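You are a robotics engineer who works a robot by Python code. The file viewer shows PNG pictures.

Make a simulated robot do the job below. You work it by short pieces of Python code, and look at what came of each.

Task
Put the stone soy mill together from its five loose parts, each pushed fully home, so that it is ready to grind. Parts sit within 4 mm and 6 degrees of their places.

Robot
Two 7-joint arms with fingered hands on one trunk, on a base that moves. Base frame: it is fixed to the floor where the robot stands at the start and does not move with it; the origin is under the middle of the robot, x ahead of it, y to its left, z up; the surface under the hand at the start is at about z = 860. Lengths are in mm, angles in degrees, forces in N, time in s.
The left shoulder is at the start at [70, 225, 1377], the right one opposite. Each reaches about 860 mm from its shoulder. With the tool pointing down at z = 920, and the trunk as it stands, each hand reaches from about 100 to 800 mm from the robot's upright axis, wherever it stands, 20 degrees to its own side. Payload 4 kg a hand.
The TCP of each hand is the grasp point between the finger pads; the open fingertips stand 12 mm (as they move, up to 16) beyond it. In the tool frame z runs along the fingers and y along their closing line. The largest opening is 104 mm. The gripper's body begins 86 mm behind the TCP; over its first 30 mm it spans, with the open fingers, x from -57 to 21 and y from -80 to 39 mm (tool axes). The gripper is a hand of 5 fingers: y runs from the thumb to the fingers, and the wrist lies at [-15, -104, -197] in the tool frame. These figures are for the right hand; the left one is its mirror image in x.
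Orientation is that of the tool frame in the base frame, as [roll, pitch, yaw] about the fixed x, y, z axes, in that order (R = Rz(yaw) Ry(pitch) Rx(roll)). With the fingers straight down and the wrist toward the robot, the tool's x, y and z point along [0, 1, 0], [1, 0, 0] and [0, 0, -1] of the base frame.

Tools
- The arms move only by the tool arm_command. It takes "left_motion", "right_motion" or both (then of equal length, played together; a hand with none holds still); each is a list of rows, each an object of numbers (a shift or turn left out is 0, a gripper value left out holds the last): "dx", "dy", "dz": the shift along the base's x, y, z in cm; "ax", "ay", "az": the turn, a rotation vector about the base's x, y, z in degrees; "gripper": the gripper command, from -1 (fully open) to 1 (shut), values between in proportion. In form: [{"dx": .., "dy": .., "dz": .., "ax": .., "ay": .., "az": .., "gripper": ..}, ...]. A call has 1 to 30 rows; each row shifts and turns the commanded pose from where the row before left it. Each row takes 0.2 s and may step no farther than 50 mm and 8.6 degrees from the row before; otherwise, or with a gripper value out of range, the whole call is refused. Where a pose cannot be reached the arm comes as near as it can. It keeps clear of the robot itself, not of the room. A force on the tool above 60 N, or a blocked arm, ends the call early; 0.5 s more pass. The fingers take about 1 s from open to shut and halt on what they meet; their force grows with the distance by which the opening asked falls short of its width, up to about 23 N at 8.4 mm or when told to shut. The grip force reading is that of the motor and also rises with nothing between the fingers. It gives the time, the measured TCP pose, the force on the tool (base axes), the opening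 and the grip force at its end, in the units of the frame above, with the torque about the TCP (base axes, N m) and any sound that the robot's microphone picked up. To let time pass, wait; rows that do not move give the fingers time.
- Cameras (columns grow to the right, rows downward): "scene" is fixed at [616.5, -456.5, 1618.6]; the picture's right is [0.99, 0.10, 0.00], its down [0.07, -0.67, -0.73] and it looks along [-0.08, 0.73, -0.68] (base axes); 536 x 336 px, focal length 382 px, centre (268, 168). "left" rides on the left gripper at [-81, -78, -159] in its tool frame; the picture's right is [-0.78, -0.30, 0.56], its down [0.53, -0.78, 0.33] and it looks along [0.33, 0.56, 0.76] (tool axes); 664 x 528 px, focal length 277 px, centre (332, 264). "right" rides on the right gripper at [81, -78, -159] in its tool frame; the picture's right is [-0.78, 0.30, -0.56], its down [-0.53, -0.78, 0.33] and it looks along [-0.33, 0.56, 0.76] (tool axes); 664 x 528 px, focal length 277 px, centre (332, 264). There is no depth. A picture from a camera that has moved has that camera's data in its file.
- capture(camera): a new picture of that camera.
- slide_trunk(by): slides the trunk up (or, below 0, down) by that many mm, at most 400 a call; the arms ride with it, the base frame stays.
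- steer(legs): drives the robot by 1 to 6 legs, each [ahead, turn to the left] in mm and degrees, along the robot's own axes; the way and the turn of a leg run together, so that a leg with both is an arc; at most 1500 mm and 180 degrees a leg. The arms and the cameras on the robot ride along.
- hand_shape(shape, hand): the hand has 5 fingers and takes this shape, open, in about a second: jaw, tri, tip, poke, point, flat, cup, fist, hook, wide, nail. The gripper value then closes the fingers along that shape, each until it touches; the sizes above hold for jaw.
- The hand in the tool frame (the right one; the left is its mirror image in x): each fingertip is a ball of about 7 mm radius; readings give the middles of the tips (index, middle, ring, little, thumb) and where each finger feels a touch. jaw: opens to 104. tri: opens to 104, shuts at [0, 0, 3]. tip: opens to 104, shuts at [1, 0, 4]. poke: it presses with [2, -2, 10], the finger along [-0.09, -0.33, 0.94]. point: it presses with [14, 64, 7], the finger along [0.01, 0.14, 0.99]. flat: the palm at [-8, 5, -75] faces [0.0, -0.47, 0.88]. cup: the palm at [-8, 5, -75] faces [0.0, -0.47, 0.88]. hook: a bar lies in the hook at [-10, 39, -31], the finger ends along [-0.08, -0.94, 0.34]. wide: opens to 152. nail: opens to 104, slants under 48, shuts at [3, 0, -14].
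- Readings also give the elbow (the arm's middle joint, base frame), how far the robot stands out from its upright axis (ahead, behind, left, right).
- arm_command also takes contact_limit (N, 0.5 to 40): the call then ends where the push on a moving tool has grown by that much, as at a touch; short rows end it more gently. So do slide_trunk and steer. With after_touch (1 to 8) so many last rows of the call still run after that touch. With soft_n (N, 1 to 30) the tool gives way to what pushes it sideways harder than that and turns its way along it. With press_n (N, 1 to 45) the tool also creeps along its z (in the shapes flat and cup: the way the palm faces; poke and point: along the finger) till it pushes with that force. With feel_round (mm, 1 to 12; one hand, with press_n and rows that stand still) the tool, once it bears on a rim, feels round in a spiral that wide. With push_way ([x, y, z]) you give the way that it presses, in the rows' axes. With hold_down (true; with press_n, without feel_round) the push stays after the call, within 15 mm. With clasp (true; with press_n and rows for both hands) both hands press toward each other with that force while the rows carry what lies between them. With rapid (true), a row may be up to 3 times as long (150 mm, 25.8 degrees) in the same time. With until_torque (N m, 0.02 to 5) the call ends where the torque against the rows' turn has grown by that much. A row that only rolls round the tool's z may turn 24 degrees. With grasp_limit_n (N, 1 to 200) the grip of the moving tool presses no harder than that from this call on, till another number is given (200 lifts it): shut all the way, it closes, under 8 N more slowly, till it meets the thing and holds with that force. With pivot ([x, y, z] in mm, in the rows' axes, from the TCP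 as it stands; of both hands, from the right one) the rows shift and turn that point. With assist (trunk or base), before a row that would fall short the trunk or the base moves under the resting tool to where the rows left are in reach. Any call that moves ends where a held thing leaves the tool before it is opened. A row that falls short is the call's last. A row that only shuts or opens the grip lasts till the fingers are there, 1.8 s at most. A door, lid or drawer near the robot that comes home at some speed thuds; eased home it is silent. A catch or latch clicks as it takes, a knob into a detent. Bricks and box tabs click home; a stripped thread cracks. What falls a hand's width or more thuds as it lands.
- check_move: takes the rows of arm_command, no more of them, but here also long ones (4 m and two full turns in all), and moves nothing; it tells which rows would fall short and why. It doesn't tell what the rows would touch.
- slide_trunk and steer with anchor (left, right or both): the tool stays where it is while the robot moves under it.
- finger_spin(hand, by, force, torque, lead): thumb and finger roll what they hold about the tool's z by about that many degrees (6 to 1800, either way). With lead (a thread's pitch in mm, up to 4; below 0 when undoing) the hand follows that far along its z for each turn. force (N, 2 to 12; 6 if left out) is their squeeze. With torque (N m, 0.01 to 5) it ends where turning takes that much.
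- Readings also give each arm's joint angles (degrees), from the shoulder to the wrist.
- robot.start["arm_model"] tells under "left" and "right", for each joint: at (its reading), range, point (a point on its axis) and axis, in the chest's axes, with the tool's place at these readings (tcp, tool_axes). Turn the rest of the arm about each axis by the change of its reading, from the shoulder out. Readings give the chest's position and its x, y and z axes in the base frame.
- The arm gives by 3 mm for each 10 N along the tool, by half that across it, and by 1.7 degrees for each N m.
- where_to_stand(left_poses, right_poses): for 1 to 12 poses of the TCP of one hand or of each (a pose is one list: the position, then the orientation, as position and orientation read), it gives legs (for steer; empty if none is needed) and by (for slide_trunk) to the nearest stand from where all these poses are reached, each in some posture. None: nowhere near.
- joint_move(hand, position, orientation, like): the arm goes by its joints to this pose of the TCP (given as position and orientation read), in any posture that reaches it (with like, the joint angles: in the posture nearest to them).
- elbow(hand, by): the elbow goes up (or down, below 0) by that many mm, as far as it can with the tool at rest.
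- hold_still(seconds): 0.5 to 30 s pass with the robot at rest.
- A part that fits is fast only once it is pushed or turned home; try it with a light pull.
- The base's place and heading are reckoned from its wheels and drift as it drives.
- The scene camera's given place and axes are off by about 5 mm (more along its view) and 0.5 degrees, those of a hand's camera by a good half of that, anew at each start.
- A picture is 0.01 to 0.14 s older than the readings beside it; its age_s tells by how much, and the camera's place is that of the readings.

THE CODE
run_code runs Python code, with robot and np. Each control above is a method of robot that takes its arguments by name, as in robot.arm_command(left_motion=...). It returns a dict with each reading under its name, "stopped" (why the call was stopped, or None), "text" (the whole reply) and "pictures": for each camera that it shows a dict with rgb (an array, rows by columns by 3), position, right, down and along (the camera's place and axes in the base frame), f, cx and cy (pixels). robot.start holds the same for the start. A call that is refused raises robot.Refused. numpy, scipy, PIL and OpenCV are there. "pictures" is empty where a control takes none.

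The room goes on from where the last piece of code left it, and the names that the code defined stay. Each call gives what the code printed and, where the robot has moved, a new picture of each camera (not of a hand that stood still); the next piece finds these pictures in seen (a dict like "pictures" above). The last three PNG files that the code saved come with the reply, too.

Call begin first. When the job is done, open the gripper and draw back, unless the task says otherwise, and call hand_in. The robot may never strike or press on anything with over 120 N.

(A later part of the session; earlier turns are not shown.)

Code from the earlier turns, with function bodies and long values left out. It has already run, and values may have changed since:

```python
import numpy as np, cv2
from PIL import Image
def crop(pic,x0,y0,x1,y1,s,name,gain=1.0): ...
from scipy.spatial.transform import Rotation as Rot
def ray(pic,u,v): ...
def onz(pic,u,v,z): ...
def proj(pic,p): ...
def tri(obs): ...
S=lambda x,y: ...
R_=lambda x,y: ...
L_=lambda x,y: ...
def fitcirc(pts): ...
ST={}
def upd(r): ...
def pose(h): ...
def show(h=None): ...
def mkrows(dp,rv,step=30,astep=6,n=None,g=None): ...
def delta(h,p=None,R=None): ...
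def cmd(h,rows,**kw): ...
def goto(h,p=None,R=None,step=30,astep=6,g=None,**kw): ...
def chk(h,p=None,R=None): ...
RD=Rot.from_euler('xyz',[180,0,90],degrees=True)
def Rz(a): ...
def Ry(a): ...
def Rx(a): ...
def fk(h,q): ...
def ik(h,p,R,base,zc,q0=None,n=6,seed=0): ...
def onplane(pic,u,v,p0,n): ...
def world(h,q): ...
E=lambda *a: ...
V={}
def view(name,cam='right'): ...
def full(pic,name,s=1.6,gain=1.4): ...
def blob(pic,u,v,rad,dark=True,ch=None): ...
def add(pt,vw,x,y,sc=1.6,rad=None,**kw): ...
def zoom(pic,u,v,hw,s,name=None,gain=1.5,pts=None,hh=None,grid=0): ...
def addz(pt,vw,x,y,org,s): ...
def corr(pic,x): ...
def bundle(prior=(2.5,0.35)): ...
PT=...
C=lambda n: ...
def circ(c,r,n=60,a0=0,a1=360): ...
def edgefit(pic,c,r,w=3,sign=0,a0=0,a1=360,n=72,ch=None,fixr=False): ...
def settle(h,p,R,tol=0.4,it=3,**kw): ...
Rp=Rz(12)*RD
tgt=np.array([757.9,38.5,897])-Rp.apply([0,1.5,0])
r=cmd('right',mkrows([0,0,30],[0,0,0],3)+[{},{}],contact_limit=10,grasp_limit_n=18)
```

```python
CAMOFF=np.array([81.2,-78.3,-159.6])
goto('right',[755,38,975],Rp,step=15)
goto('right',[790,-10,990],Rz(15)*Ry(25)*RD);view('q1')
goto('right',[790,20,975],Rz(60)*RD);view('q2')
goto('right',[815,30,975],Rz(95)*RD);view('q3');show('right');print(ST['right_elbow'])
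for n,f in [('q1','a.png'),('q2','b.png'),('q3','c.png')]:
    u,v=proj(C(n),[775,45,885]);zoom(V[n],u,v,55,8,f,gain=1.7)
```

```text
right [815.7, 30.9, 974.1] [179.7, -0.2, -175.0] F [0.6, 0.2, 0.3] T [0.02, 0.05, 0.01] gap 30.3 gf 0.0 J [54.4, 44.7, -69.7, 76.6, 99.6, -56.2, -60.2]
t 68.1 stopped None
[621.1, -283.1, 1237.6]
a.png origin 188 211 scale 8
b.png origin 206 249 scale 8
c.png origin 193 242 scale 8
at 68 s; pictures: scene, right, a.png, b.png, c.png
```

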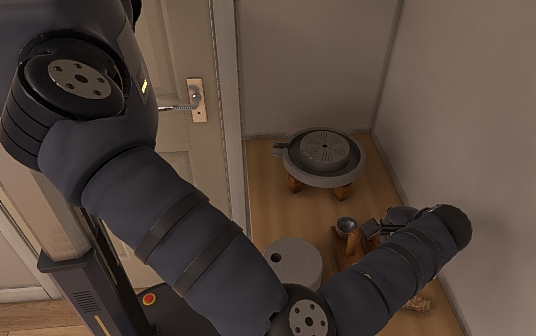

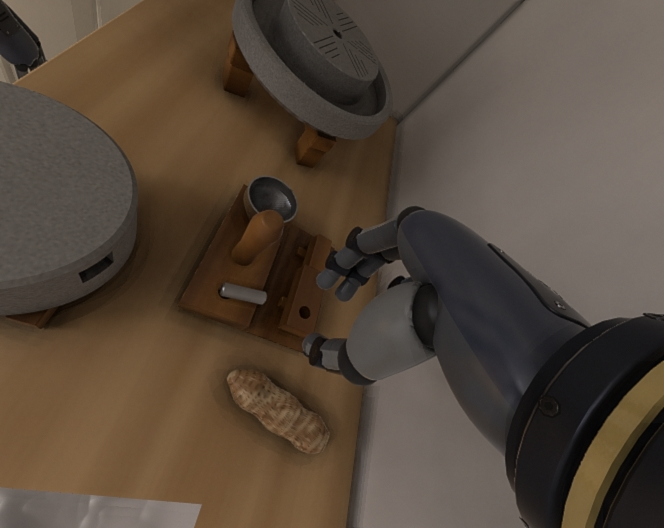

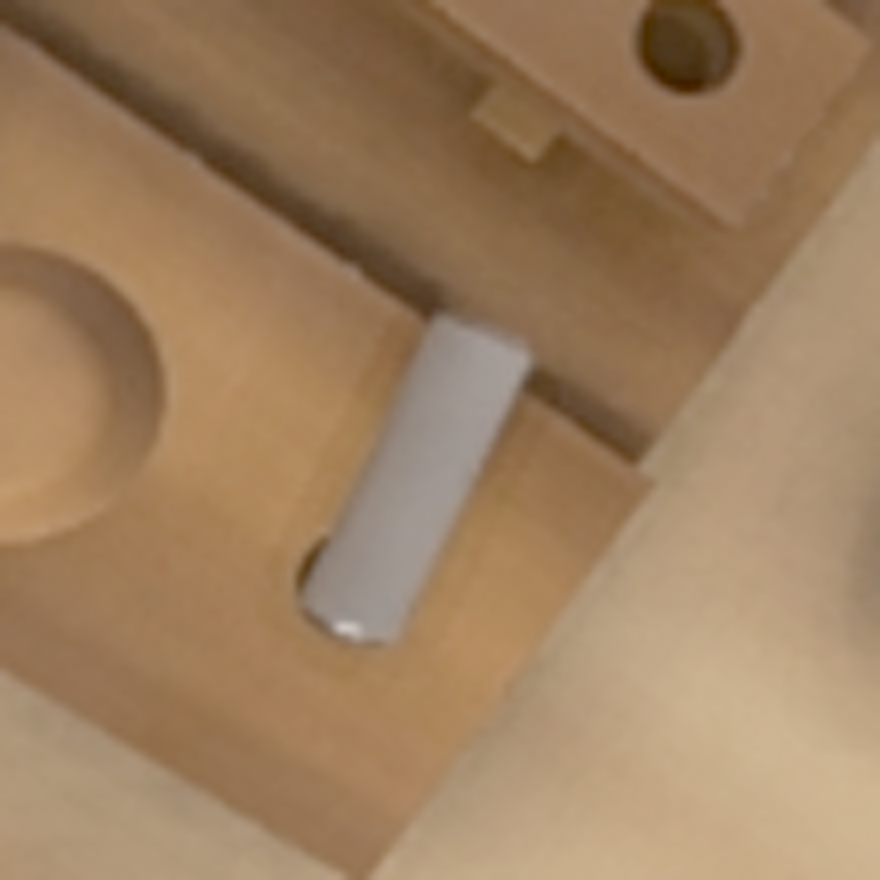

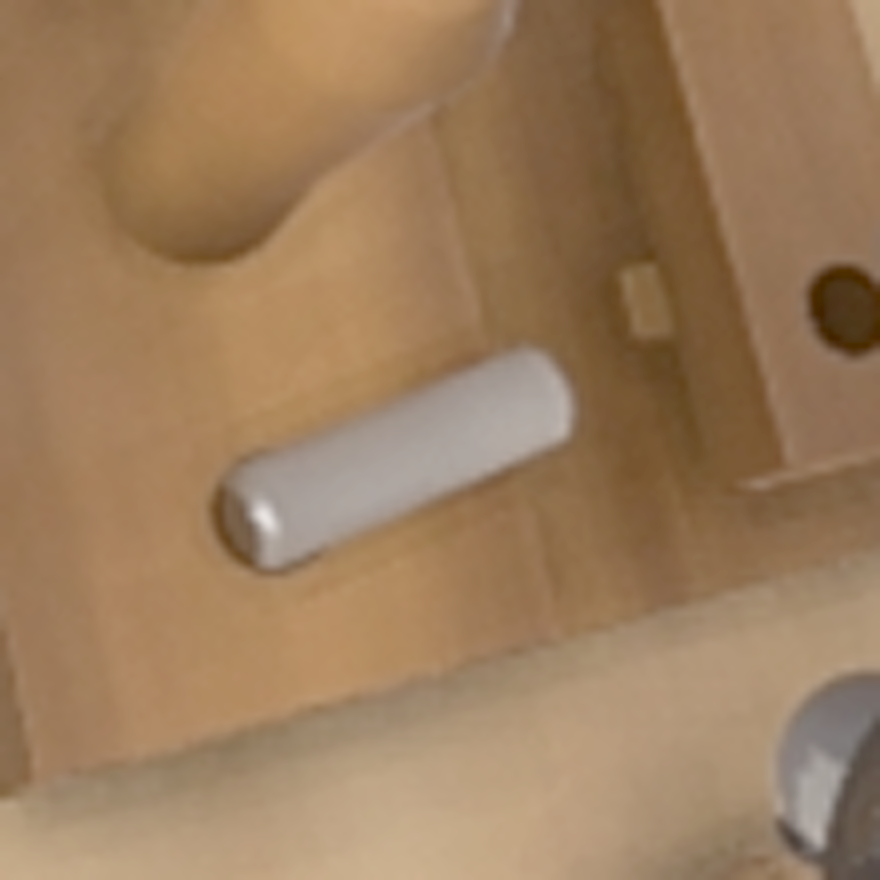

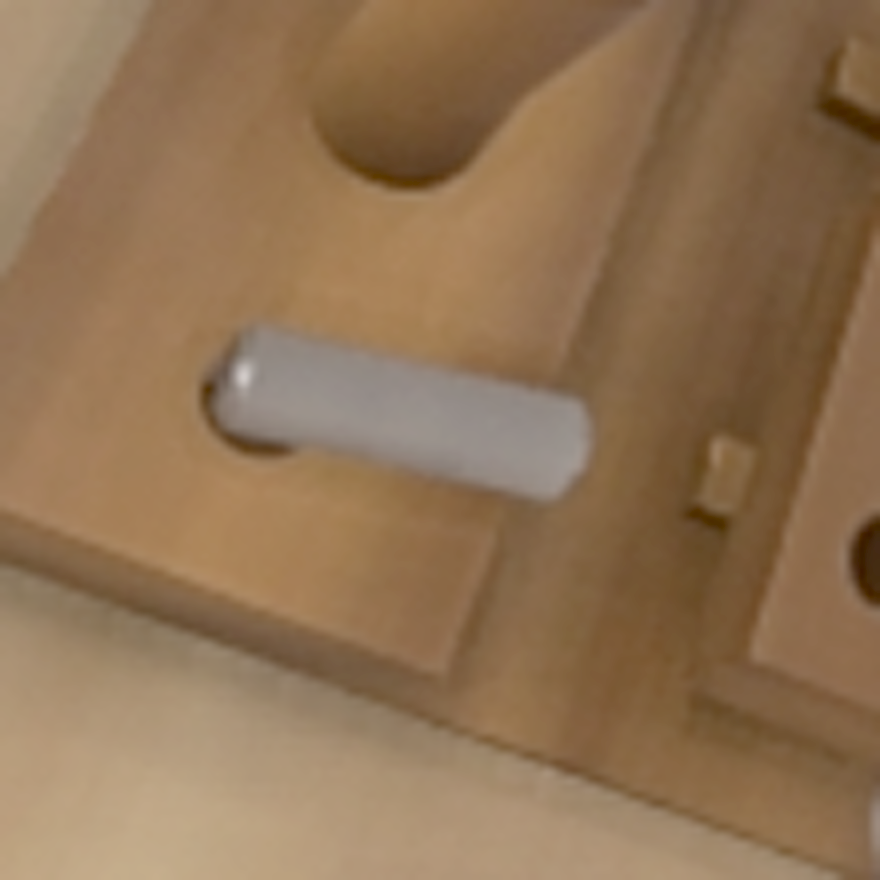

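```python
Z=lambda n,org,s:(lambda x,y:(C(n),org[0]+x/s,org[1]+y/s))
a=Z('q1',(188,211),8);b=Z('q2',(206,249),8);c=Z('q3',(193,242),8)
near,res=tri([a(347,622),b(243,522),c(232,374)]);far,res2=tri([a(484,336),b(553,391),c(570,451)])
print(near,res,far,res2,np.linalg.norm(far-near),np.degrees(np.arctan2(*(far-near)[[1,0]])))
def cyl(p0,p1,r,n=24):
    ax=(p1-p0)/np.linalg.norm(p1-p0);e1=np.cross(ax,[0.3,0.2,0.9]);e1/=np.linalg.norm(e1);e2=np.cross(ax,e1)
    a=np.linspace(0,2*np.pi,n,endpoint=False)[:,None];ring=r*(np.cos(a)*e1+np.sin(a)*e2)
    return np.r_[p0+ring,p1+ring]
ims=[]
for n in ['q1','q2','q3','p4']:
    u,v=proj(C(n),[775,45,885]);ims.append(np.array(zoom(V[n],u,v,35,7,pts=proj(C(n),cyl(near,far,6)),gain=1.7)))
Image.fromarray(np.vstack([np.hstack(ims[:2]),np.hstack(ims[2:])])).save('a.png')
BASE=(224,53.5,18)
def Rlean(psi,th): # th>0: lean to the index side (+x tool goes down)
    return Rz(psi)*RD*Ry(-th)
print(Rlean(0,30).inv().apply([0,0,-1]))
qn=ST['right_joint angles']
for th in [0,-15,-25]:
    R=Rlean(107,th);p=np.array([783,46,889]);print(th,ik('right',p,R,BASE,1379,qn,n=1),'wrist',(p+R.apply([-15,-104,-197])).round())
for psi in [30,60,90,107,130]:
  for th in [65,75,90]:
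    R=Rlean(psi,th);p=np.array([677,339,1010]);print(psi,th,ik('right',p,R,BASE,1379,qn,n=2),'wrist',(p+R.apply([-15,-104,-197])).round(),'cam',(p+R.apply(CAMOFF)).round())
```

```text
[751.8  36.9 885.1] [[-0.8, 0.3], [0.5, -0.4], [-0.2, 0.7]] [787.  51. 888.] [[0.3, 0.0], [-0.1, -0.3], [-0.1, 0.0]] 38.02972521594132 21.82946814204857
[ 5.00000000e-01 -1.38777878e-16  8.66025404e-01]
0 [(53, array([ 43.,  35., -60.,  66.,  94., -62., -78.]), array([ 603., -242., 1180.]))] wrist [ 828.  -49. 1086.]
-15 [(38, array([ 49.,  24., -59.,  44.,  97., -77., -80.]), array([ 625., -180., 1186.]))] wrist [ 876.  -34. 1075.]
-25 [(6, array([ 59.,   9., -68.,   8., 106., -88., -93.]), array([ 641.,  -82., 1215.]))] wrist [ 906.  -25. 1061.]
30 65 [] wrist [ 501.  436. 1107.] cam [ 520.  455. 1004.]
30 75 [] wrist [ 494.  448. 1075.] cam [522. 452. 973.]
30 90 [] wrist [ 488.  458. 1025.] cam [529. 438. 929.]
60 65 [(7, array([ 37., -16., -82.,  66., -36., -88.,  17.]), array([ 506.,   27., 1133.])), (4, array([ 27., -19., -69.,  66., -51., -80.,   9.]), array([ 458.,   25., 1109.]))] wrist [ 476.  335. 1107.] cam [ 483.  361. 1004.]
60 75 [(3, array([ 32., -20., -80.,  58., -50., -85.,  14.]), array([ 476.,   35., 1123.])), (3, array([ 29., -20., -75.,  58., -56., -83.,  12.]), array([ 462.,   34., 1116.]))] wrist [ 464.  342. 1075.] cam [486. 359. 973.]
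60 90 [] wrist [ 454.  347. 1025.] cam [500. 351. 929.]
90 65 [(21, array([ 21.,  -2., -66.,  89., -38., -53., -13.]), array([ 473.,  -73., 1076.])), (12, array([  7., -11., -49.,  89., -43., -42., -32.]), array([ 385.,  -49., 1062.]))] wrist [ 505.  235. 1107.] cam [ 498.  261. 1004.]
90 75 [(18, array([ 12.,  -5., -59.,  85., -58., -43., -13.]), array([ 421.,  -68., 1062.])), (17, array([ 11.,  -6., -57.,  85., -58., -42., -15.]), array([ 412.,  -66., 1061.]))] wrist [ 491.  235. 1075.] cam [502. 261. 973.]
90 90 [(0, array([  -0.,  -15.,  -43.,   76.,   72.,   26., -172.]), array([ 343.,  -42., 1064.])), (19, array([ 15.,  -4., -65.,  76., -82., -45.,   5.]), array([ 433.,  -70., 1064.]))] wrist [ 480.  235. 1025.] cam [517. 261. 929.]
107 65 [(28, array([ 19.,   5., -59.,  95., -17., -37., -36.]), array([ 476., -112., 1071.]))] wrist [ 543.  189. 1107.] cam [ 529.  212. 1004.]
107 75 [(25, array([ 11.,   2., -54.,  92., -32., -26., -38.]), array([ 431., -110., 1058.])), (2, array([  -7.,  -21.,  -26.,   92., -161.,   21.,   57.]), array([ 301.,  -26., 1074.]))] wrist [ 529.  185. 1075.] cam [532. 213. 973.]
107 90 [(12, array([ -3., -11., -35.,  84., -16.,   2., -84.]), array([ 339.,  -70., 1056.])), (31, array([ 21.,   8., -71.,  84., -77., -32.,  11.]), array([ 487., -123., 1074.]))] wrist [ 519.  182. 1025.] cam [547. 217. 929.]
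130 65 [(41, array([ 36.,  18., -71.,  93.,  27., -20., -61.]), array([ 569., -159., 1123.])), (27, array([  19.,    8.,  -47.,   93., -137.,   33.,   80.]), array([ 481., -131., 1072.]))] wrist [ 612.  149. 1107.] cam [ 590.  164. 1004.]
130 75 [(41, array([ 31.,  18., -70.,  91.,   8., -10., -52.]), array([ 550., -165., 1110.])), (30, array([  14.,    7.,  -46.,   91., -126.,   23.,   60.]), array([ 459., -137., 1064.]))] wrist [ 601.  140. 1075.] cam [593. 166. 973.]
130 90 [(39, array([ 26.,  16., -68.,  84.,  38.,   9., -98.]), array([ 521., -163., 1091.])), (34, array([ 17.,  11., -55.,  84., -36.,   9., -34.]), array([ 478., -153., 1071.]))] wrist [ 593.  133. 1025.] cam [605. 176. 929.]
at 68 s; pictures: a.png
```

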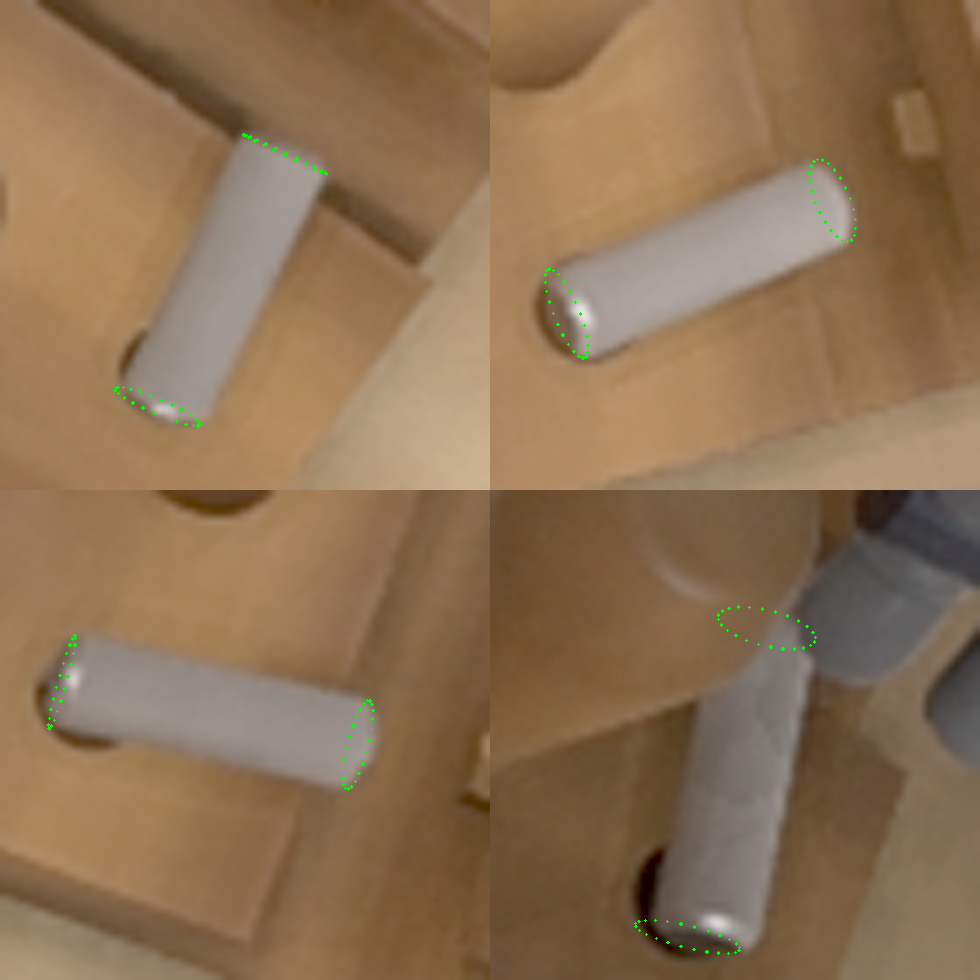

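```python
def Rcam(pic):
    U,_,Vt=np.linalg.svd(np.array([pic['right'],pic['down'],pic['along']]).T);return Rot.from_matrix(U@Vt)
names=list(V)
RCT=Rot.concatenate([V[n]['tcp'][1].inv()*Rcam(V[n]) for n in names]).mean()
offs=np.array([(Rcam(V[n])*RCT.inv()).inv().apply(V[n]['position']-V[n]['tcp'][0]) for n in names])
CAMOFF=offs.mean(0);print(CAMOFF.round(2),offs.std(0).round(2),RCT.as_matrix().round(3))
def tcp_of(pic):
    R=Rcam(pic)*RCT.inv();return pic['position']-R.apply(CAMOFF),R
def fix(name='last'):
    pic=view(name);p,R=tcp_of(pic)
    ST['right_position']=p.round(2).tolist();ST['right_orientation']=R.as_euler('xyz',degrees=True).round(2).tolist()
    return p,R
def settle(p,R,tol=0.5,it=3,**kw):
    for i in range(it):
        fix();dp,rv=delta('right',p,R)
        print(' err',dp.round(1),rv.round(2))
        if np.linalg.norm(dp)<tol and np.linalg.norm(rv)<0.3:return
        r=cmd('right',mkrows(dp,rv,15,4)+[{}],**kw)
        if r['stopped']:print('STOP',r['stopped']);break
    fix();print(' final',delta('right',p,R)[0].round(1))
r=upd(robot.hand_shape(shape='tip',hand='right'));print(r['right_fingertips'])
r=cmd('right',[{'gripper':0.56}]);print(r['right_fingertips'],r['right_finger_gap'])
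Rg=Rlean(97,-15)
ax=(far-near);ax[2]=0;ax/=np.linalg.norm(ax)
G=np.array([787,51,886.6])-7*ax
T=G-Rg.apply([1,0,3.3]);print(G,T)
settle(T+[8,-4,80],Rg)
show('right');print(ST['right_elbow'])
view('q4');u,v=proj(C('q4'),[775,45,885]);zoom(V['q4'],u+20,v,100,5,'a.png',gain=1.6,pts=proj(C('q4'),cyl(near,far,6)))
```

```text
[  81.59  -78.49 -160.23] [0.82 1.08 0.7 ] [[-0.776 -0.535 -0.334]
 [ 0.296 -0.777  0.556]
 [-0.557  0.332  0.761]]
[[1.0, 54.3, 3.3], [-9.3, -3.3, -42.7], [-24.4, -7.7, -56.4], [-35.4, -8.1, -61.6], [-0.8, -59.4, 1.7]]
[[0.9, 15.5, 3.5], [-8.9, -3.8, -47.0], [-24.4, -7.7, -56.4], [-35.4, -8.1, -61.6], [0.3, -15.2, 1.6]] 20.1
[780.50193707  48.39708275 886.6       ] [782.30839953  48.61888845 889.52873618]
 err [-24.7  13.1  -7.8] [-1.63 14.88  2.18]
 err [ 0.6 -0.7  4.2] [-0.23 -0.1  -0.34]
 err [ 0.7 -0.1 -0.3] [-0.21 -0.17  0.15]
 final [0.1 1.4 0.9]
right [790.2, 43.25, 968.65] [-179.58, -15.18, -173.32] F [0.1, 0.0, 0.3] T [0.01, 0.01, 0.02] gap 22.3 gf 0.1 J [56.8, 37.6, -71.5, 64.6, 108.0, -68.7, -60.8]
t 73.9 stopped None
[637.5, -244.8, 1233.8]
a.png origin 208 230 scale 5
at 74 s; pictures: scene, right, a.png
```

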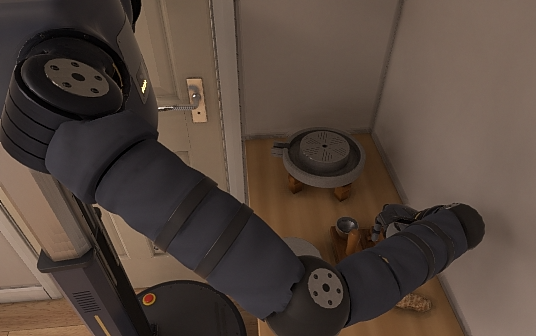

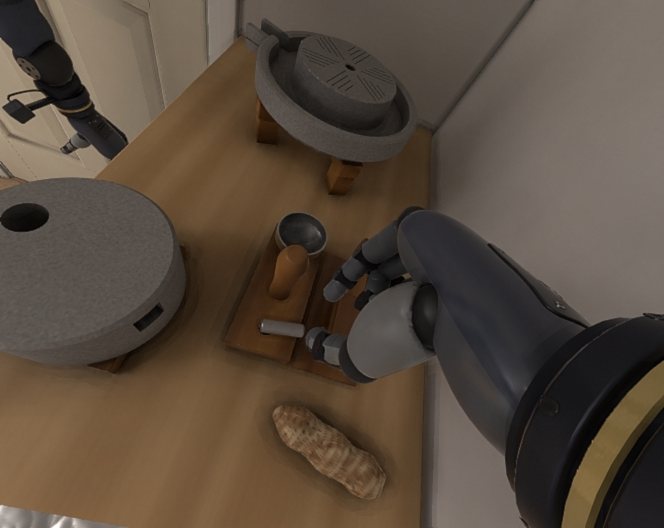

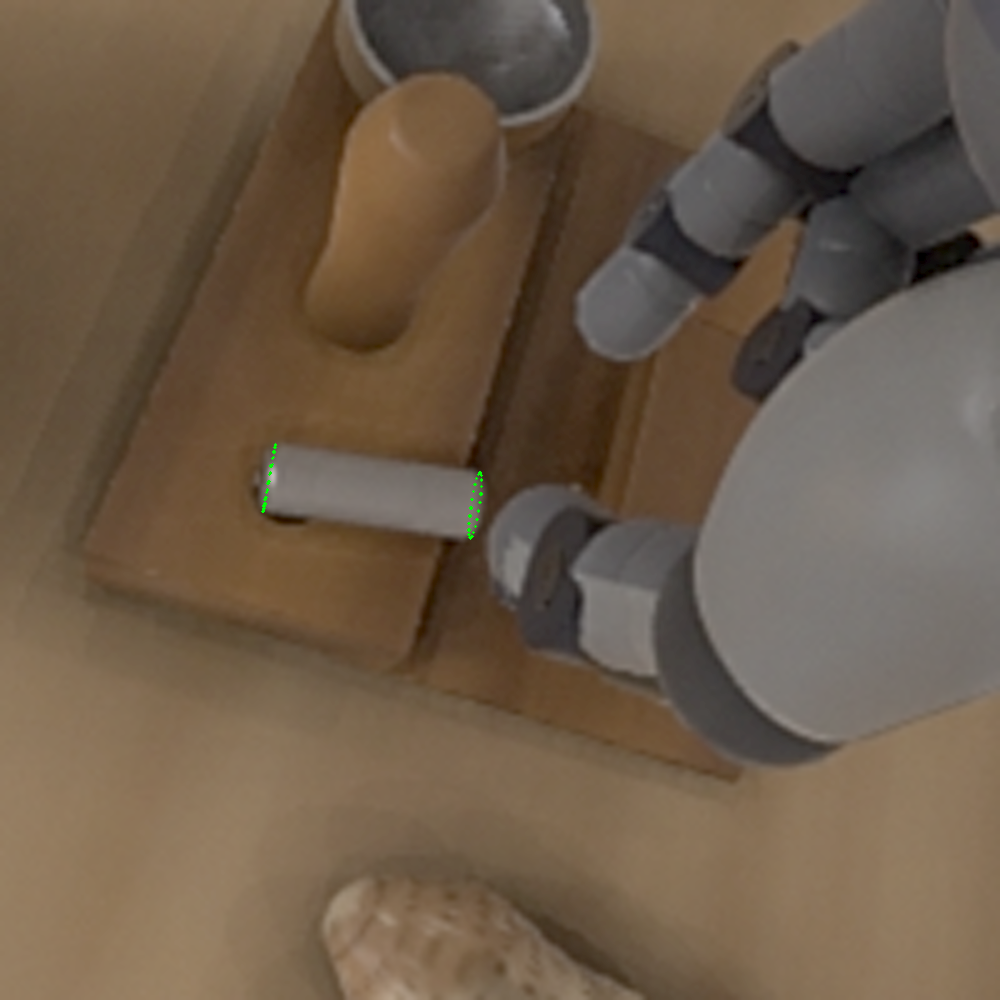

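```python
r=goto('right',T+[5,-1,20],Rg,step=6,contact_limit=3);show('right')
fix('q5');show('right')
u,v=proj(C('q5'),[775,45,885]);zoom(V['q5'],u+10,v-20,80,6,'a.png',gain=1.6,pts=np.r_[proj(C('q5'),cyl(near,far,6)),proj(C('q5'),[pose('right')[0]+pose('right')[1].apply(t) for t in ST['right_fingertips']])])
```

```text
right [788.2, 45.3, 910.2] [179.9, -14.7, -172.7] F [-0.1, -0.6, 0.9] T [0.01, 0.04, -0.04] gap 22.3 gf 0.1 J [52.2, 32.6, -70.4, 55.5, 107.3, -66.4, -68.7]
t 76.9 stopped None
right [787.24, 45.86, 911.25] [179.8, -14.61, -172.83] F [-0.1, -0.6, 0.9] T [0.01, 0.04, -0.04] gap 22.3 gf 0.1 J [52.2, 32.6, -70.4, 55.5, 107.3, -66.4, -68.7]
t 76.9 stopped None
a.png origin 234 216 scale 6
at 77 s; pictures: scene, right, a.png
```

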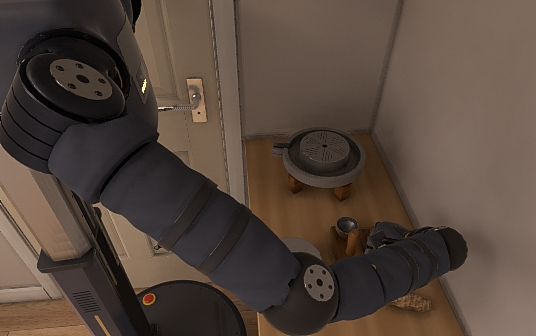

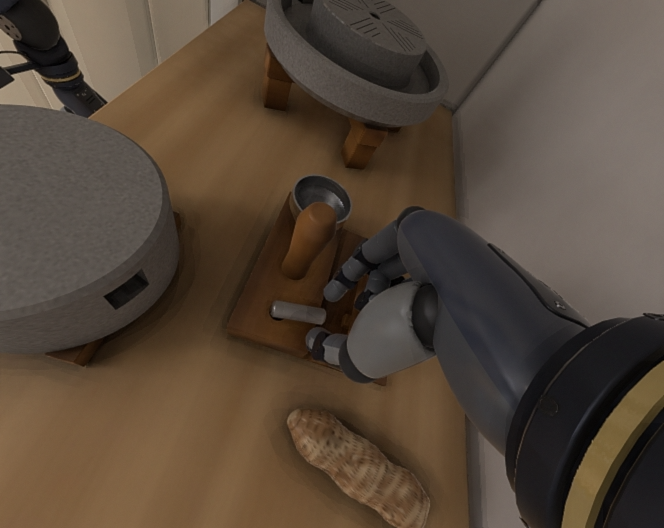

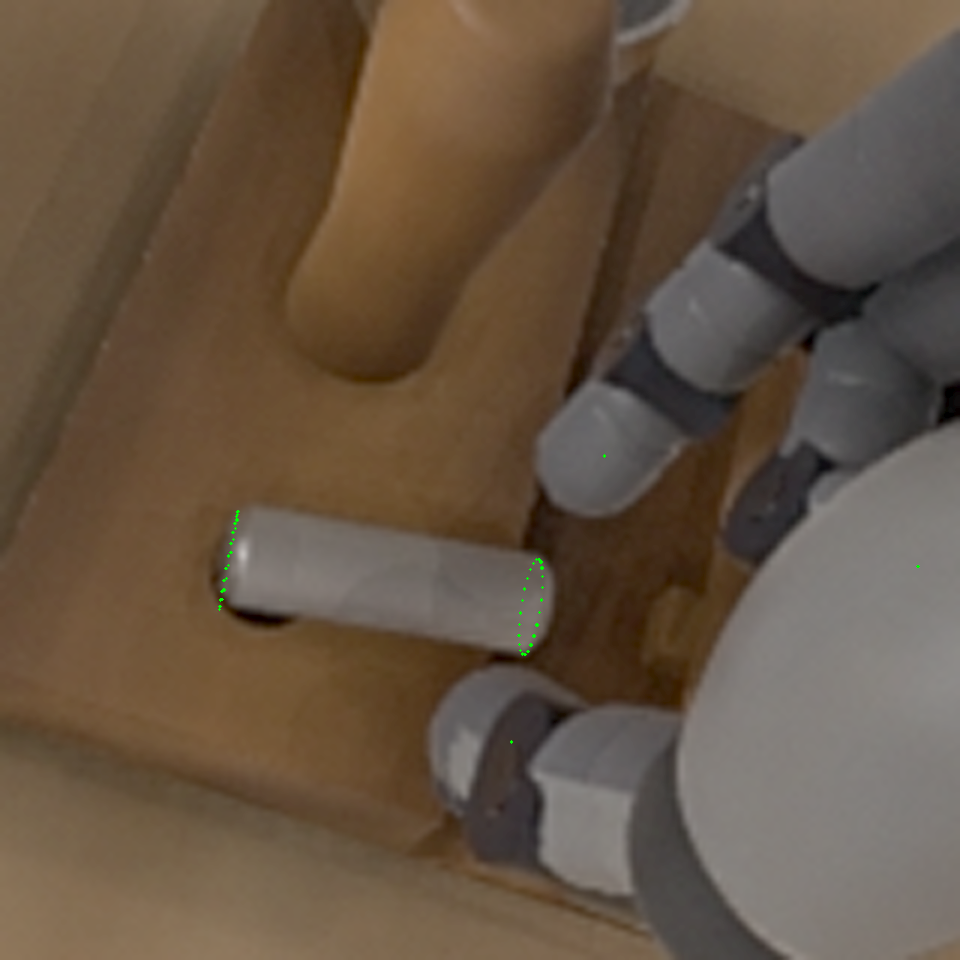

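```python
Rg=Rlean(106,-15)
G=np.array([780.5,48.5,886.0]);T=G-Rg.apply([0.8,0,3.0]);print(T)
goto('right',T+[2,0,18],Rg,step=4,astep=2,contact_limit=3)
settle(T+[0,0,14],Rg,it=2,contact_limit=3)
r=cmd('right',mkrows([0,0,-17],[0,0,0],1.5),contact_limit=2);show('right');print(r.get('right_touch'))
fix('q6');show('right')
u,v=proj(C('q6'),[775,45,885]);zoom(V['q6'],u+10,v-20,70,7,'a.png',gain=1.6,pts=np.r_[proj(C('q6'),cyl(near,far,6)),proj(C('q6'),[pose('right')[0]+pose('right')[1].apply(t) for t in ST['right_fingertips']])])
print([ (pose('right')[0]+pose('right')[1].apply(ST['right_fingertips'][i])).round(1) for i in (0,4)])
```

```text
[781.9891845   48.92701678 888.69072224]
 err [-2.4 -0.7 -3.3] [ 0.21 -0.16 -0.09]
 err [0.1 0.4 0.2] [ 0.09 -0.18 -0.13]
right [784.4, 49.9, 893.7] [-179.9, -15.1, -163.9] F [-0.1, 0.4, 0.7] T [0.03, 0.02, 0.01] gap 23.3 gf 0.1 J [53.2, 26.3, -70.8, 45.4, 106.8, -72.9, -79.1]
t 81.3 stopped stopped in row 9 (right hand): the force on the tool changed by as much as was asked; the commanded pose now lies on the row's line, as far along as the tool got
[[-5.3, 18.7, 11.7], None, None, None, None]
right [781.73, 49.99, 894.74] [-179.83, -15.23, -163.91] F [-0.1, 0.4, 0.7] T [0.03, 0.02, 0.01] gap 23.3 gf 0.1 J [53.2, 26.3, -70.8, 45.4, 106.8, -72.9, -79.1]
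t 81.3 stopped None
a.png origin 254 226 scale 7
[array([775.5,  67.7, 890.5]), array([786.6,  31.3, 891.9])]
at 81 s; pictures: scene, right, a.png
```

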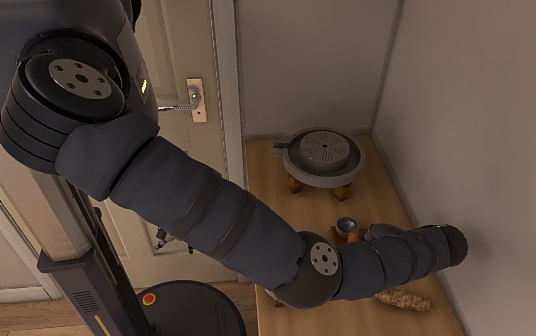

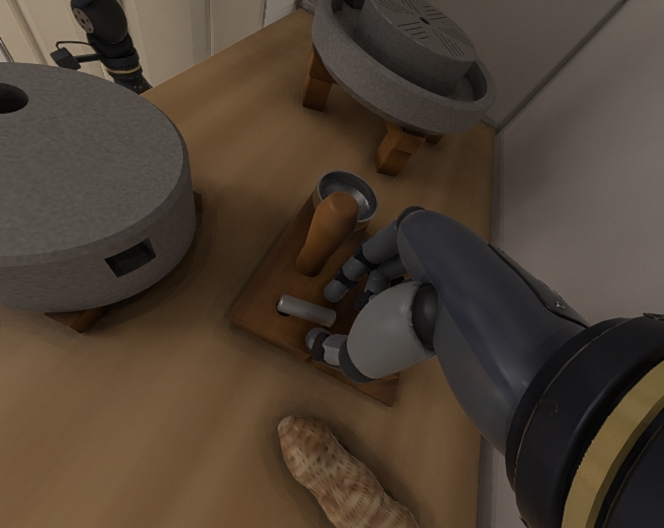

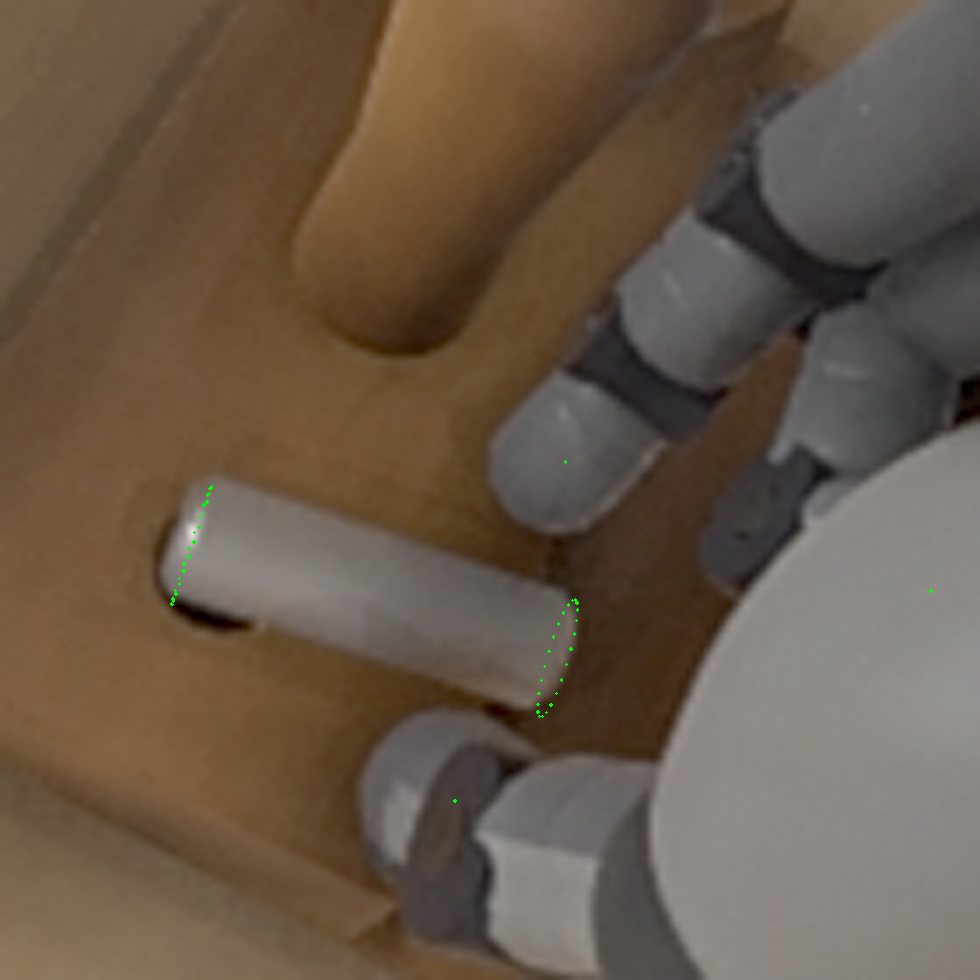

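```python
r=cmd('right',[{'gripper':1}]+[{}]*5,grasp_limit_n=5,press_n=2.5,push_way=[0,0,-1]);show('right');print(r.get('right_touch'),r['right_fingertips'],r.get('right_mean force'))
def W(t): p,R=pose('right');return p+R.apply(t)
fix('q7');show('right')
print('touch',[W(t).round(1) for t in r.get('right_touch',[]) if t],'tips',[W(r['right_fingertips'][i]).round(1) for i in (0,4)])
u,v=proj(C('q7'),[775,45,885]);zoom(V['q7'],u+10,v-10,60,8,'a.png',gain=1.6,pts=proj(C('q7'),cyl(near,far,6)))
```

```text
right [784.7, 49.8, 893.3] [-179.9, -15.1, -163.9] F [0.4, -1.2, 2.8] T [-0.03, 0.0, -0.03] gap 10.9 gf 5.0 J [53.2, 26.1, -70.8, 45.0, 106.8, -73.0, -79.3]
t 83.1 stopped None
[[0.4, 4.6, 4.3], None, None, None, [-1.0, -9.7, 6.4]] [[1.5, 9.1, 2.4], [-8.5, -2.4, -55.5], [-24.8, -7.5, -62.8], [-36.0, -7.1, -68.5], [-0.2, -13.5, 2.6]] [0.48, -0.41, 2.22]
right [782.08, 49.94, 894.32] [-179.8, -15.21, -163.91] F [0.4, -1.2, 2.8] T [-0.03, 0.0, -0.03] gap 10.9 gf 5.0 J [53.2, 26.1, -70.8, 45.0, 106.8, -73.0, -79.3]
t 83.1 stopped None
touch [array([779.4,  53.9, 890.3]), array([784.1,  40.4, 887.9])] tips [array([777.6,  58.1, 892.4]), array([785.4,  36.8, 891.8])]
a.png origin 264 246 scale 8
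at 83 s; pictures: scene, right, a.png
```

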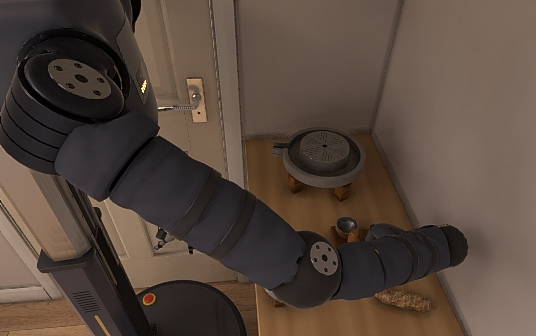

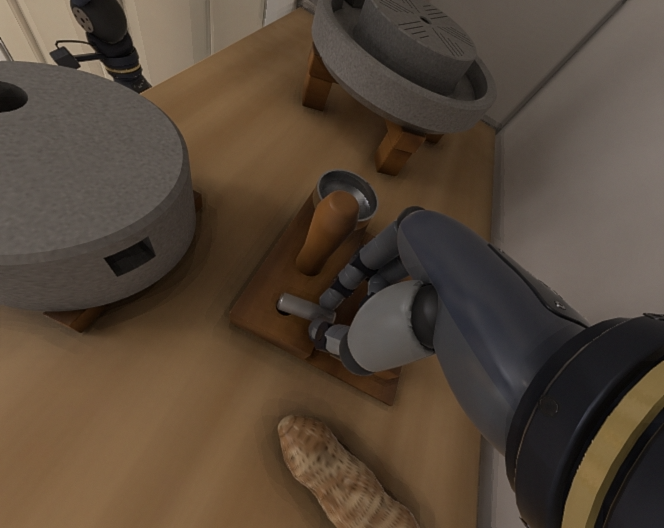

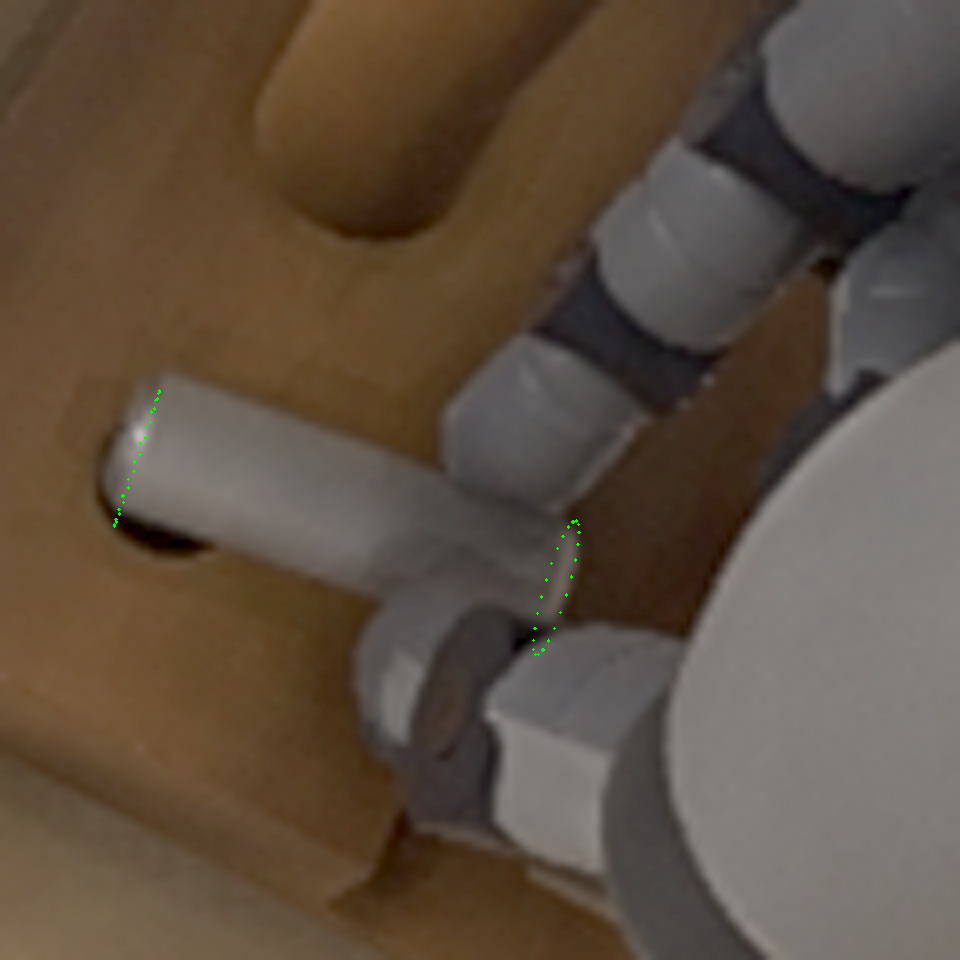

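```python
def tinfo(r): print('touch',r.get('right_touch'),'tips',[r['right_fingertips'][i] for i in (0,1,4)],'gap',r['right_finger_gap'],'gf',r['right_finger_force'],'mF',r.get('right_mean force'),'stop',r['stopped'])
r=cmd('right',mkrows([0,0,4.5],[0,0,0],1.5)+[{},{}]);tinfo(r)
fix('q8');show('right')
r=upd(robot.hold_still(seconds=3));tinfo(r)
fix('q9')
ims=[np.array(zoom(V[n],310,315,50,6,gain=1.6)) for n in ['q7','q8','q9']]
Image.fromarray(np.hstack(ims)).save('a.png')
```

```text
touch [[1.3, 2.3, 6.7], None, None, None, [0.3, -5.4, 5.6]] tips [[2.7, 7.4, 2.9], [-9.1, -2.7, -57.1], [1.2, -9.8, 2.3]] gap 7.7 gf 4.9 mF [0.21, -0.55, 0.94] stop None
right [781.91, 50.98, 897.58] [-179.86, -15.23, -163.91] F [-0.2, -0.5, 1.0] T [0.02, 0.01, -0.05] gap 7.7 gf 4.9 J [53.4, 26.6, -70.7, 46.1, 106.7, -73.1, -78.6]
t 84.3 stopped None
touch [[0.6, 4.0, 6.8], None, None, None, [-0.2, -4.4, 6.0]] tips [[2.0, 6.8, 4.0], [-8.0, -3.2, -56.9], [1.4, -9.0, 1.9]] gap 5.6 gf 5.1 mF [-0.05, 0.2, 2.58] stop None
at 87 s; pictures: scene, right, a.png
```

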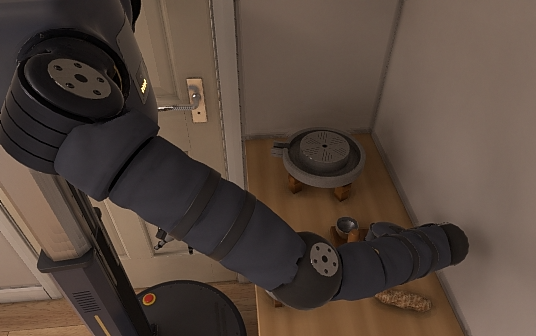

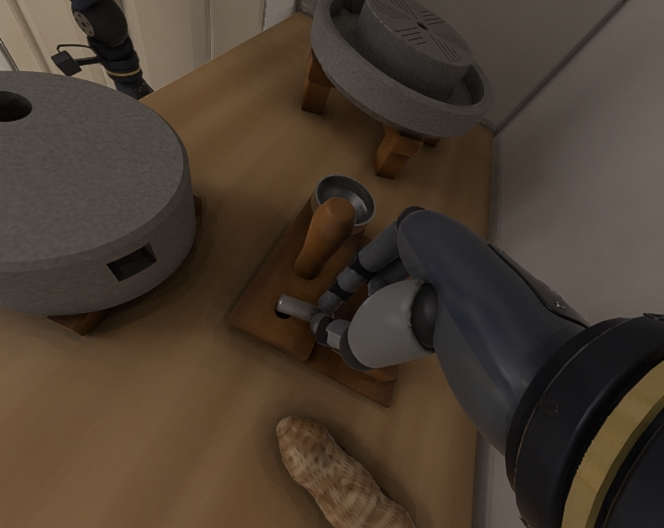

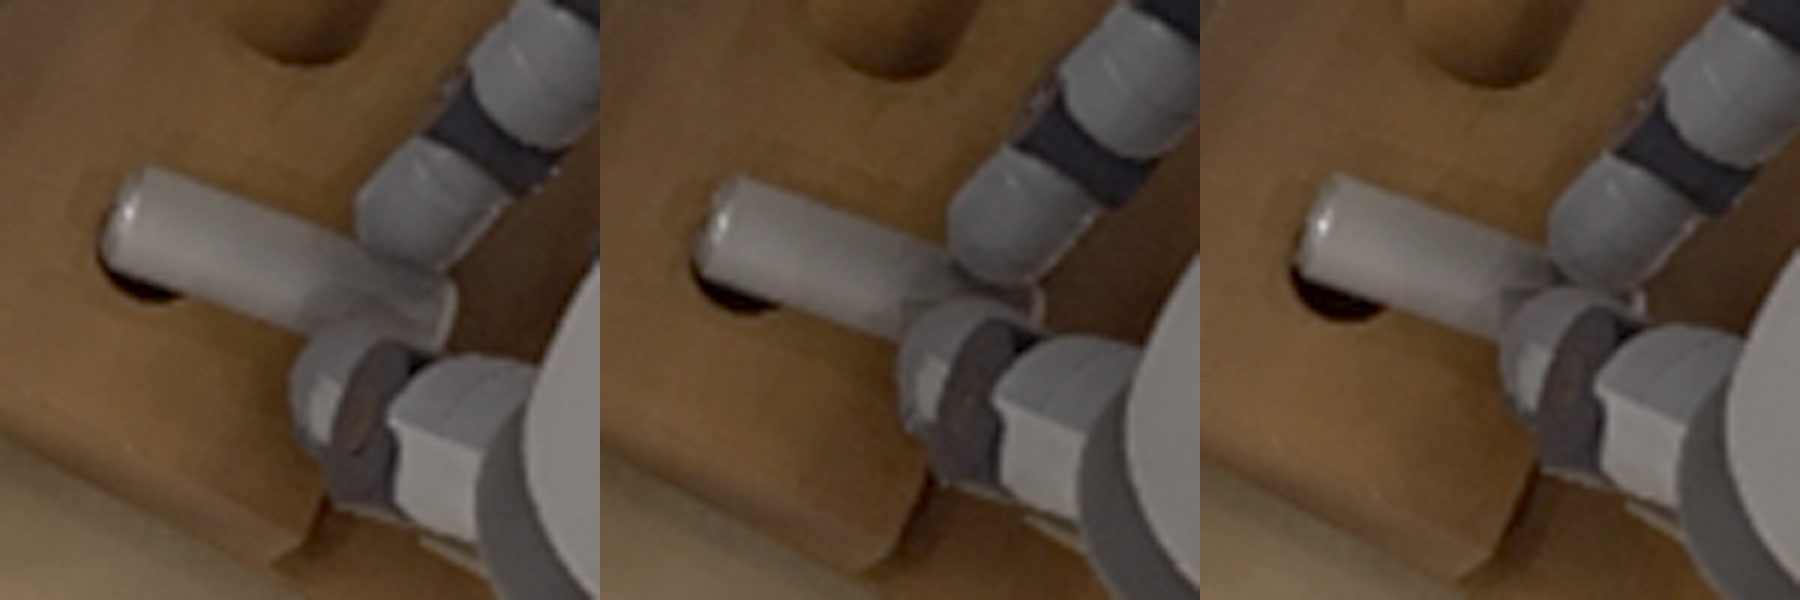

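```python
r=cmd('right',[{'gripper':0.8},{'gripper':0.75},{'gripper':0.7},{'gripper':0.63},{'gripper':0.56},{}]);tinfo(r)
fix('q10')
goto('right',W([0,0,0])+[12,3,75],Rg,step=10)
r=upd(robot.hand_shape(shape='nail',hand='right'));print(r['right_fingertips'],r['right_finger_gap'])
for g in [0.2,0.4,0.55,0.75,0.55]:
    r=cmd('right',[{'gripper':g}]);print(g,[r['right_fingertips'][i] for i in (0,1,4)],r['right_finger_gap'])
fix('q11')
ims=[]
for n in ['q10','q11']:
    u,v=proj(C(n),[775,45,885]);ims.append(np.array(zoom(V[n],u+25,v-10,70,6,pts=proj(C(n),cyl(near,far,6)),gain=1.7)))
Image.fromarray(np.hstack(ims)).save('a.png')
```

```text
touch None tips [[0.1, 18.3, 3.6], [-7.9, -4.5, -47.4], [0.4, -19.7, 3.6]] gap 23.9 gf 0.1 mF [-0.13, 0.21, 1.05] stop None
[[0.1, 57.8, 3.1], [-8.2, -2.5, -47.1], [-25.2, -6.7, -55.8], [-35.2, -8.1, -62.1], [0.9, -58.3, 2.0]] 98.3
0.2 [[1.1, 28.3, -14.0], [-8.9, -2.3, -48.1], [0.1, -28.8, -15.1]] 41.1
0.4 [[2.1, 23.5, -14.4], [-8.5, -4.3, -46.5], [1.4, -24.8, -16.2]] 31.9
0.55 [[2.6, 18.4, -13.6], [-8.7, -4.0, -47.3], [2.6, -18.4, -14.8]] 23.0
0.75 [[2.8, 13.7, -12.8], [-9.3, -4.1, -47.5], [2.8, -13.8, -14.9]] 12.7
0.55 [[1.8, 19.4, -14.2], [-9.3, -4.1, -47.5], [2.9, -20.3, -13.7]] 22.8
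at 99 s; pictures: scene, right, a.png
```

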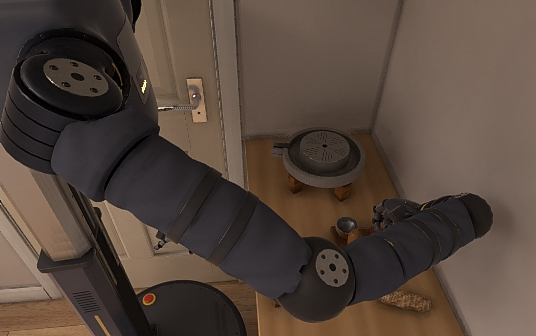

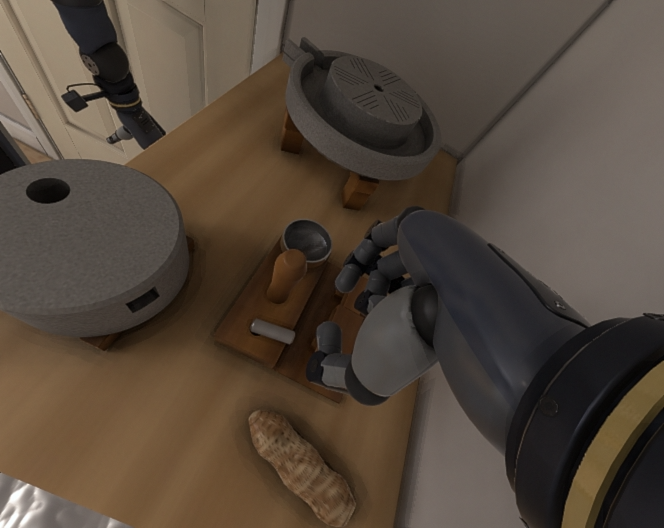

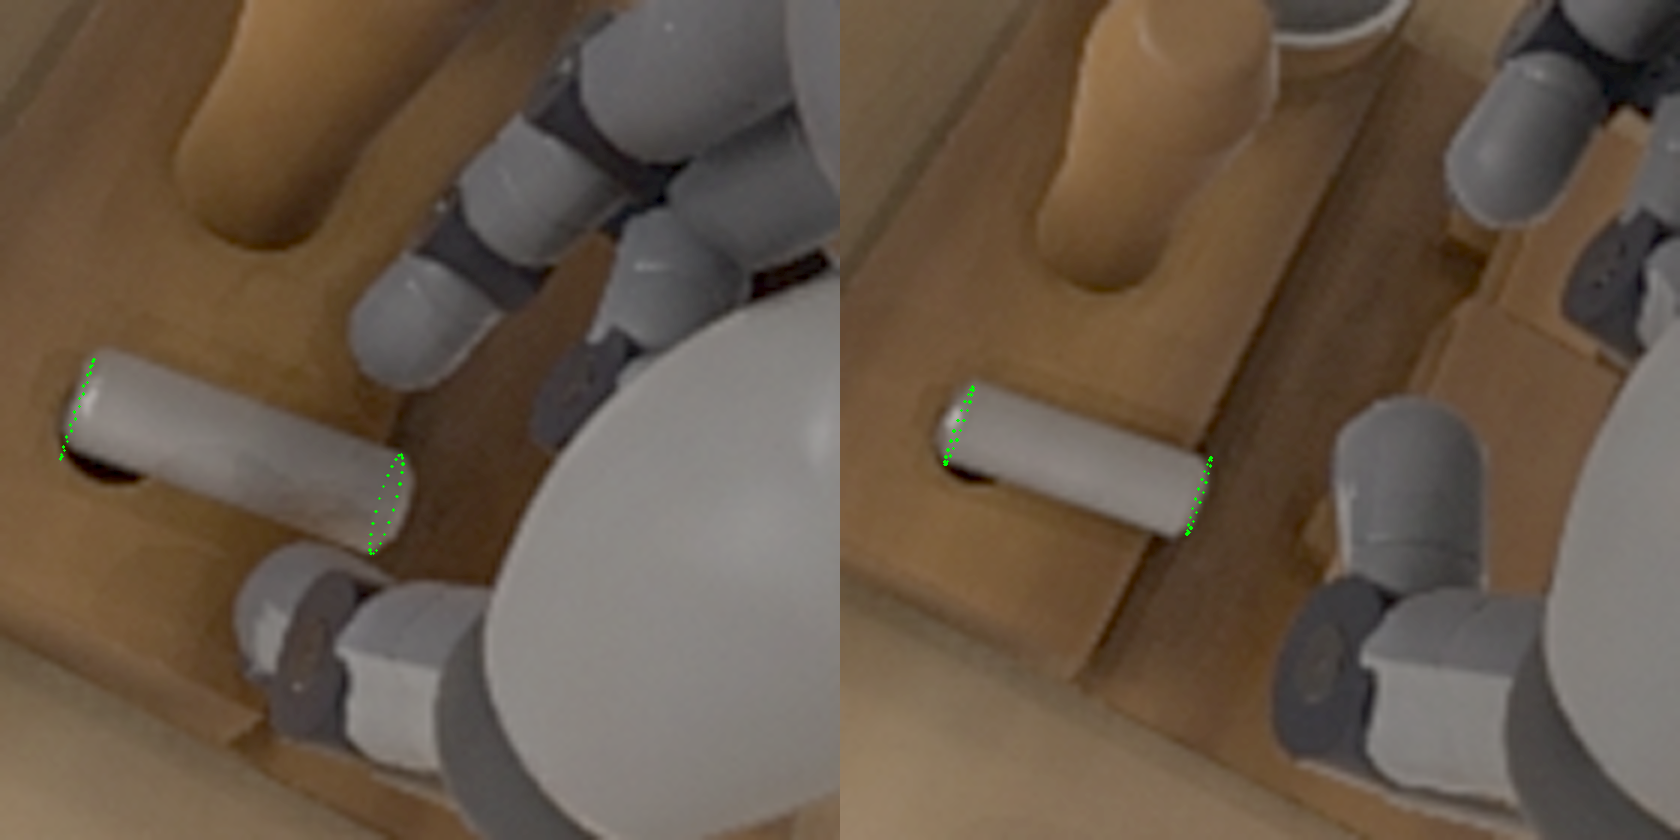

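```python
Rg=Rlean(108,-14)
G=np.array([779.8,48.4,887.0]);T=G-Rg.apply([2.7,0,-14.0]);print(T)
r=goto('right',T+[5,0,30],Rg,step=8,astep=2,contact_limit=3)
settle(T+[0,0,14],Rg,it=2,contact_limit=3)
fix('q12')
r=cmd('right',mkrows([0,0,-17],[0,0,0],1.5),contact_limit=2);show('right');tinfo(r)
fix('q13');show('right')
print('touch',[W(t).round(1) for t in r.get('right_touch',[]) if t],'tips',[W(r['right_fingertips'][i]).round(1) for i in (0,4)])
ims=[]
for n in ['q12','q13']:
    ims.append(np.array(zoom(V[n],345,285,75,6,pts=proj(C(n),cyl(near,far,6)),gain=1.7)))
Image.fromarray(np.hstack(ims)).save('a.png')
```

```text
[779.07043686  48.16295057 872.76267071]
 err [ -4.   -0.3 -15.2] [ 0.11 -0.45  0.16]
 err [-1.6 -0.6 -0.3] [-0.01  0.09 -0.3 ]
 final [ 2.1  0.5 -0.2]
right [779.9, 47.6, 875.5] [-179.9, -14.0, -162.2] F [0.6, 1.1, 0.8] T [0.02, 0.0, 0.03] gap 23.2 gf 0.1 J [51.4, 24.8, -69.3, 42.8, 105.0, -72.5, -83.1]
t 106.6 stopped stopped in row 11 (right hand): the force on the tool changed by as much as was asked; the commanded pose now lies on the row's line, as far along as the tool got
touch [None, None, None, None, [-2.4, -21.7, -6.5]] tips [[1.8, 19.4, -14.2], [-9.3, -4.1, -47.5], [2.7, -19.8, -15.2]] gap 23.2 gf 0.1 mF None stop stopped in row 11 (right hand): the force on the tool changed by as much as was asked; the commanded pose now lies on the row's line, as far along as the tool got
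right [777.42, 49.53, 876.1] [-179.85, -13.86, -162.1] F [0.6, 1.1, 0.8] T [0.02, 0.0, 0.03] gap 23.2 gf 0.1 J [51.4, 24.8, -69.3, 42.8, 105.0, -72.5, -83.1]
t 106.6 stopped None
touch [array([787.8,  30.1, 881.9])] tips [array([773. ,  68.5, 890.3]), array([784.5,  31. , 891.6])]
at 107 s; pictures: scene, right, a.png
```

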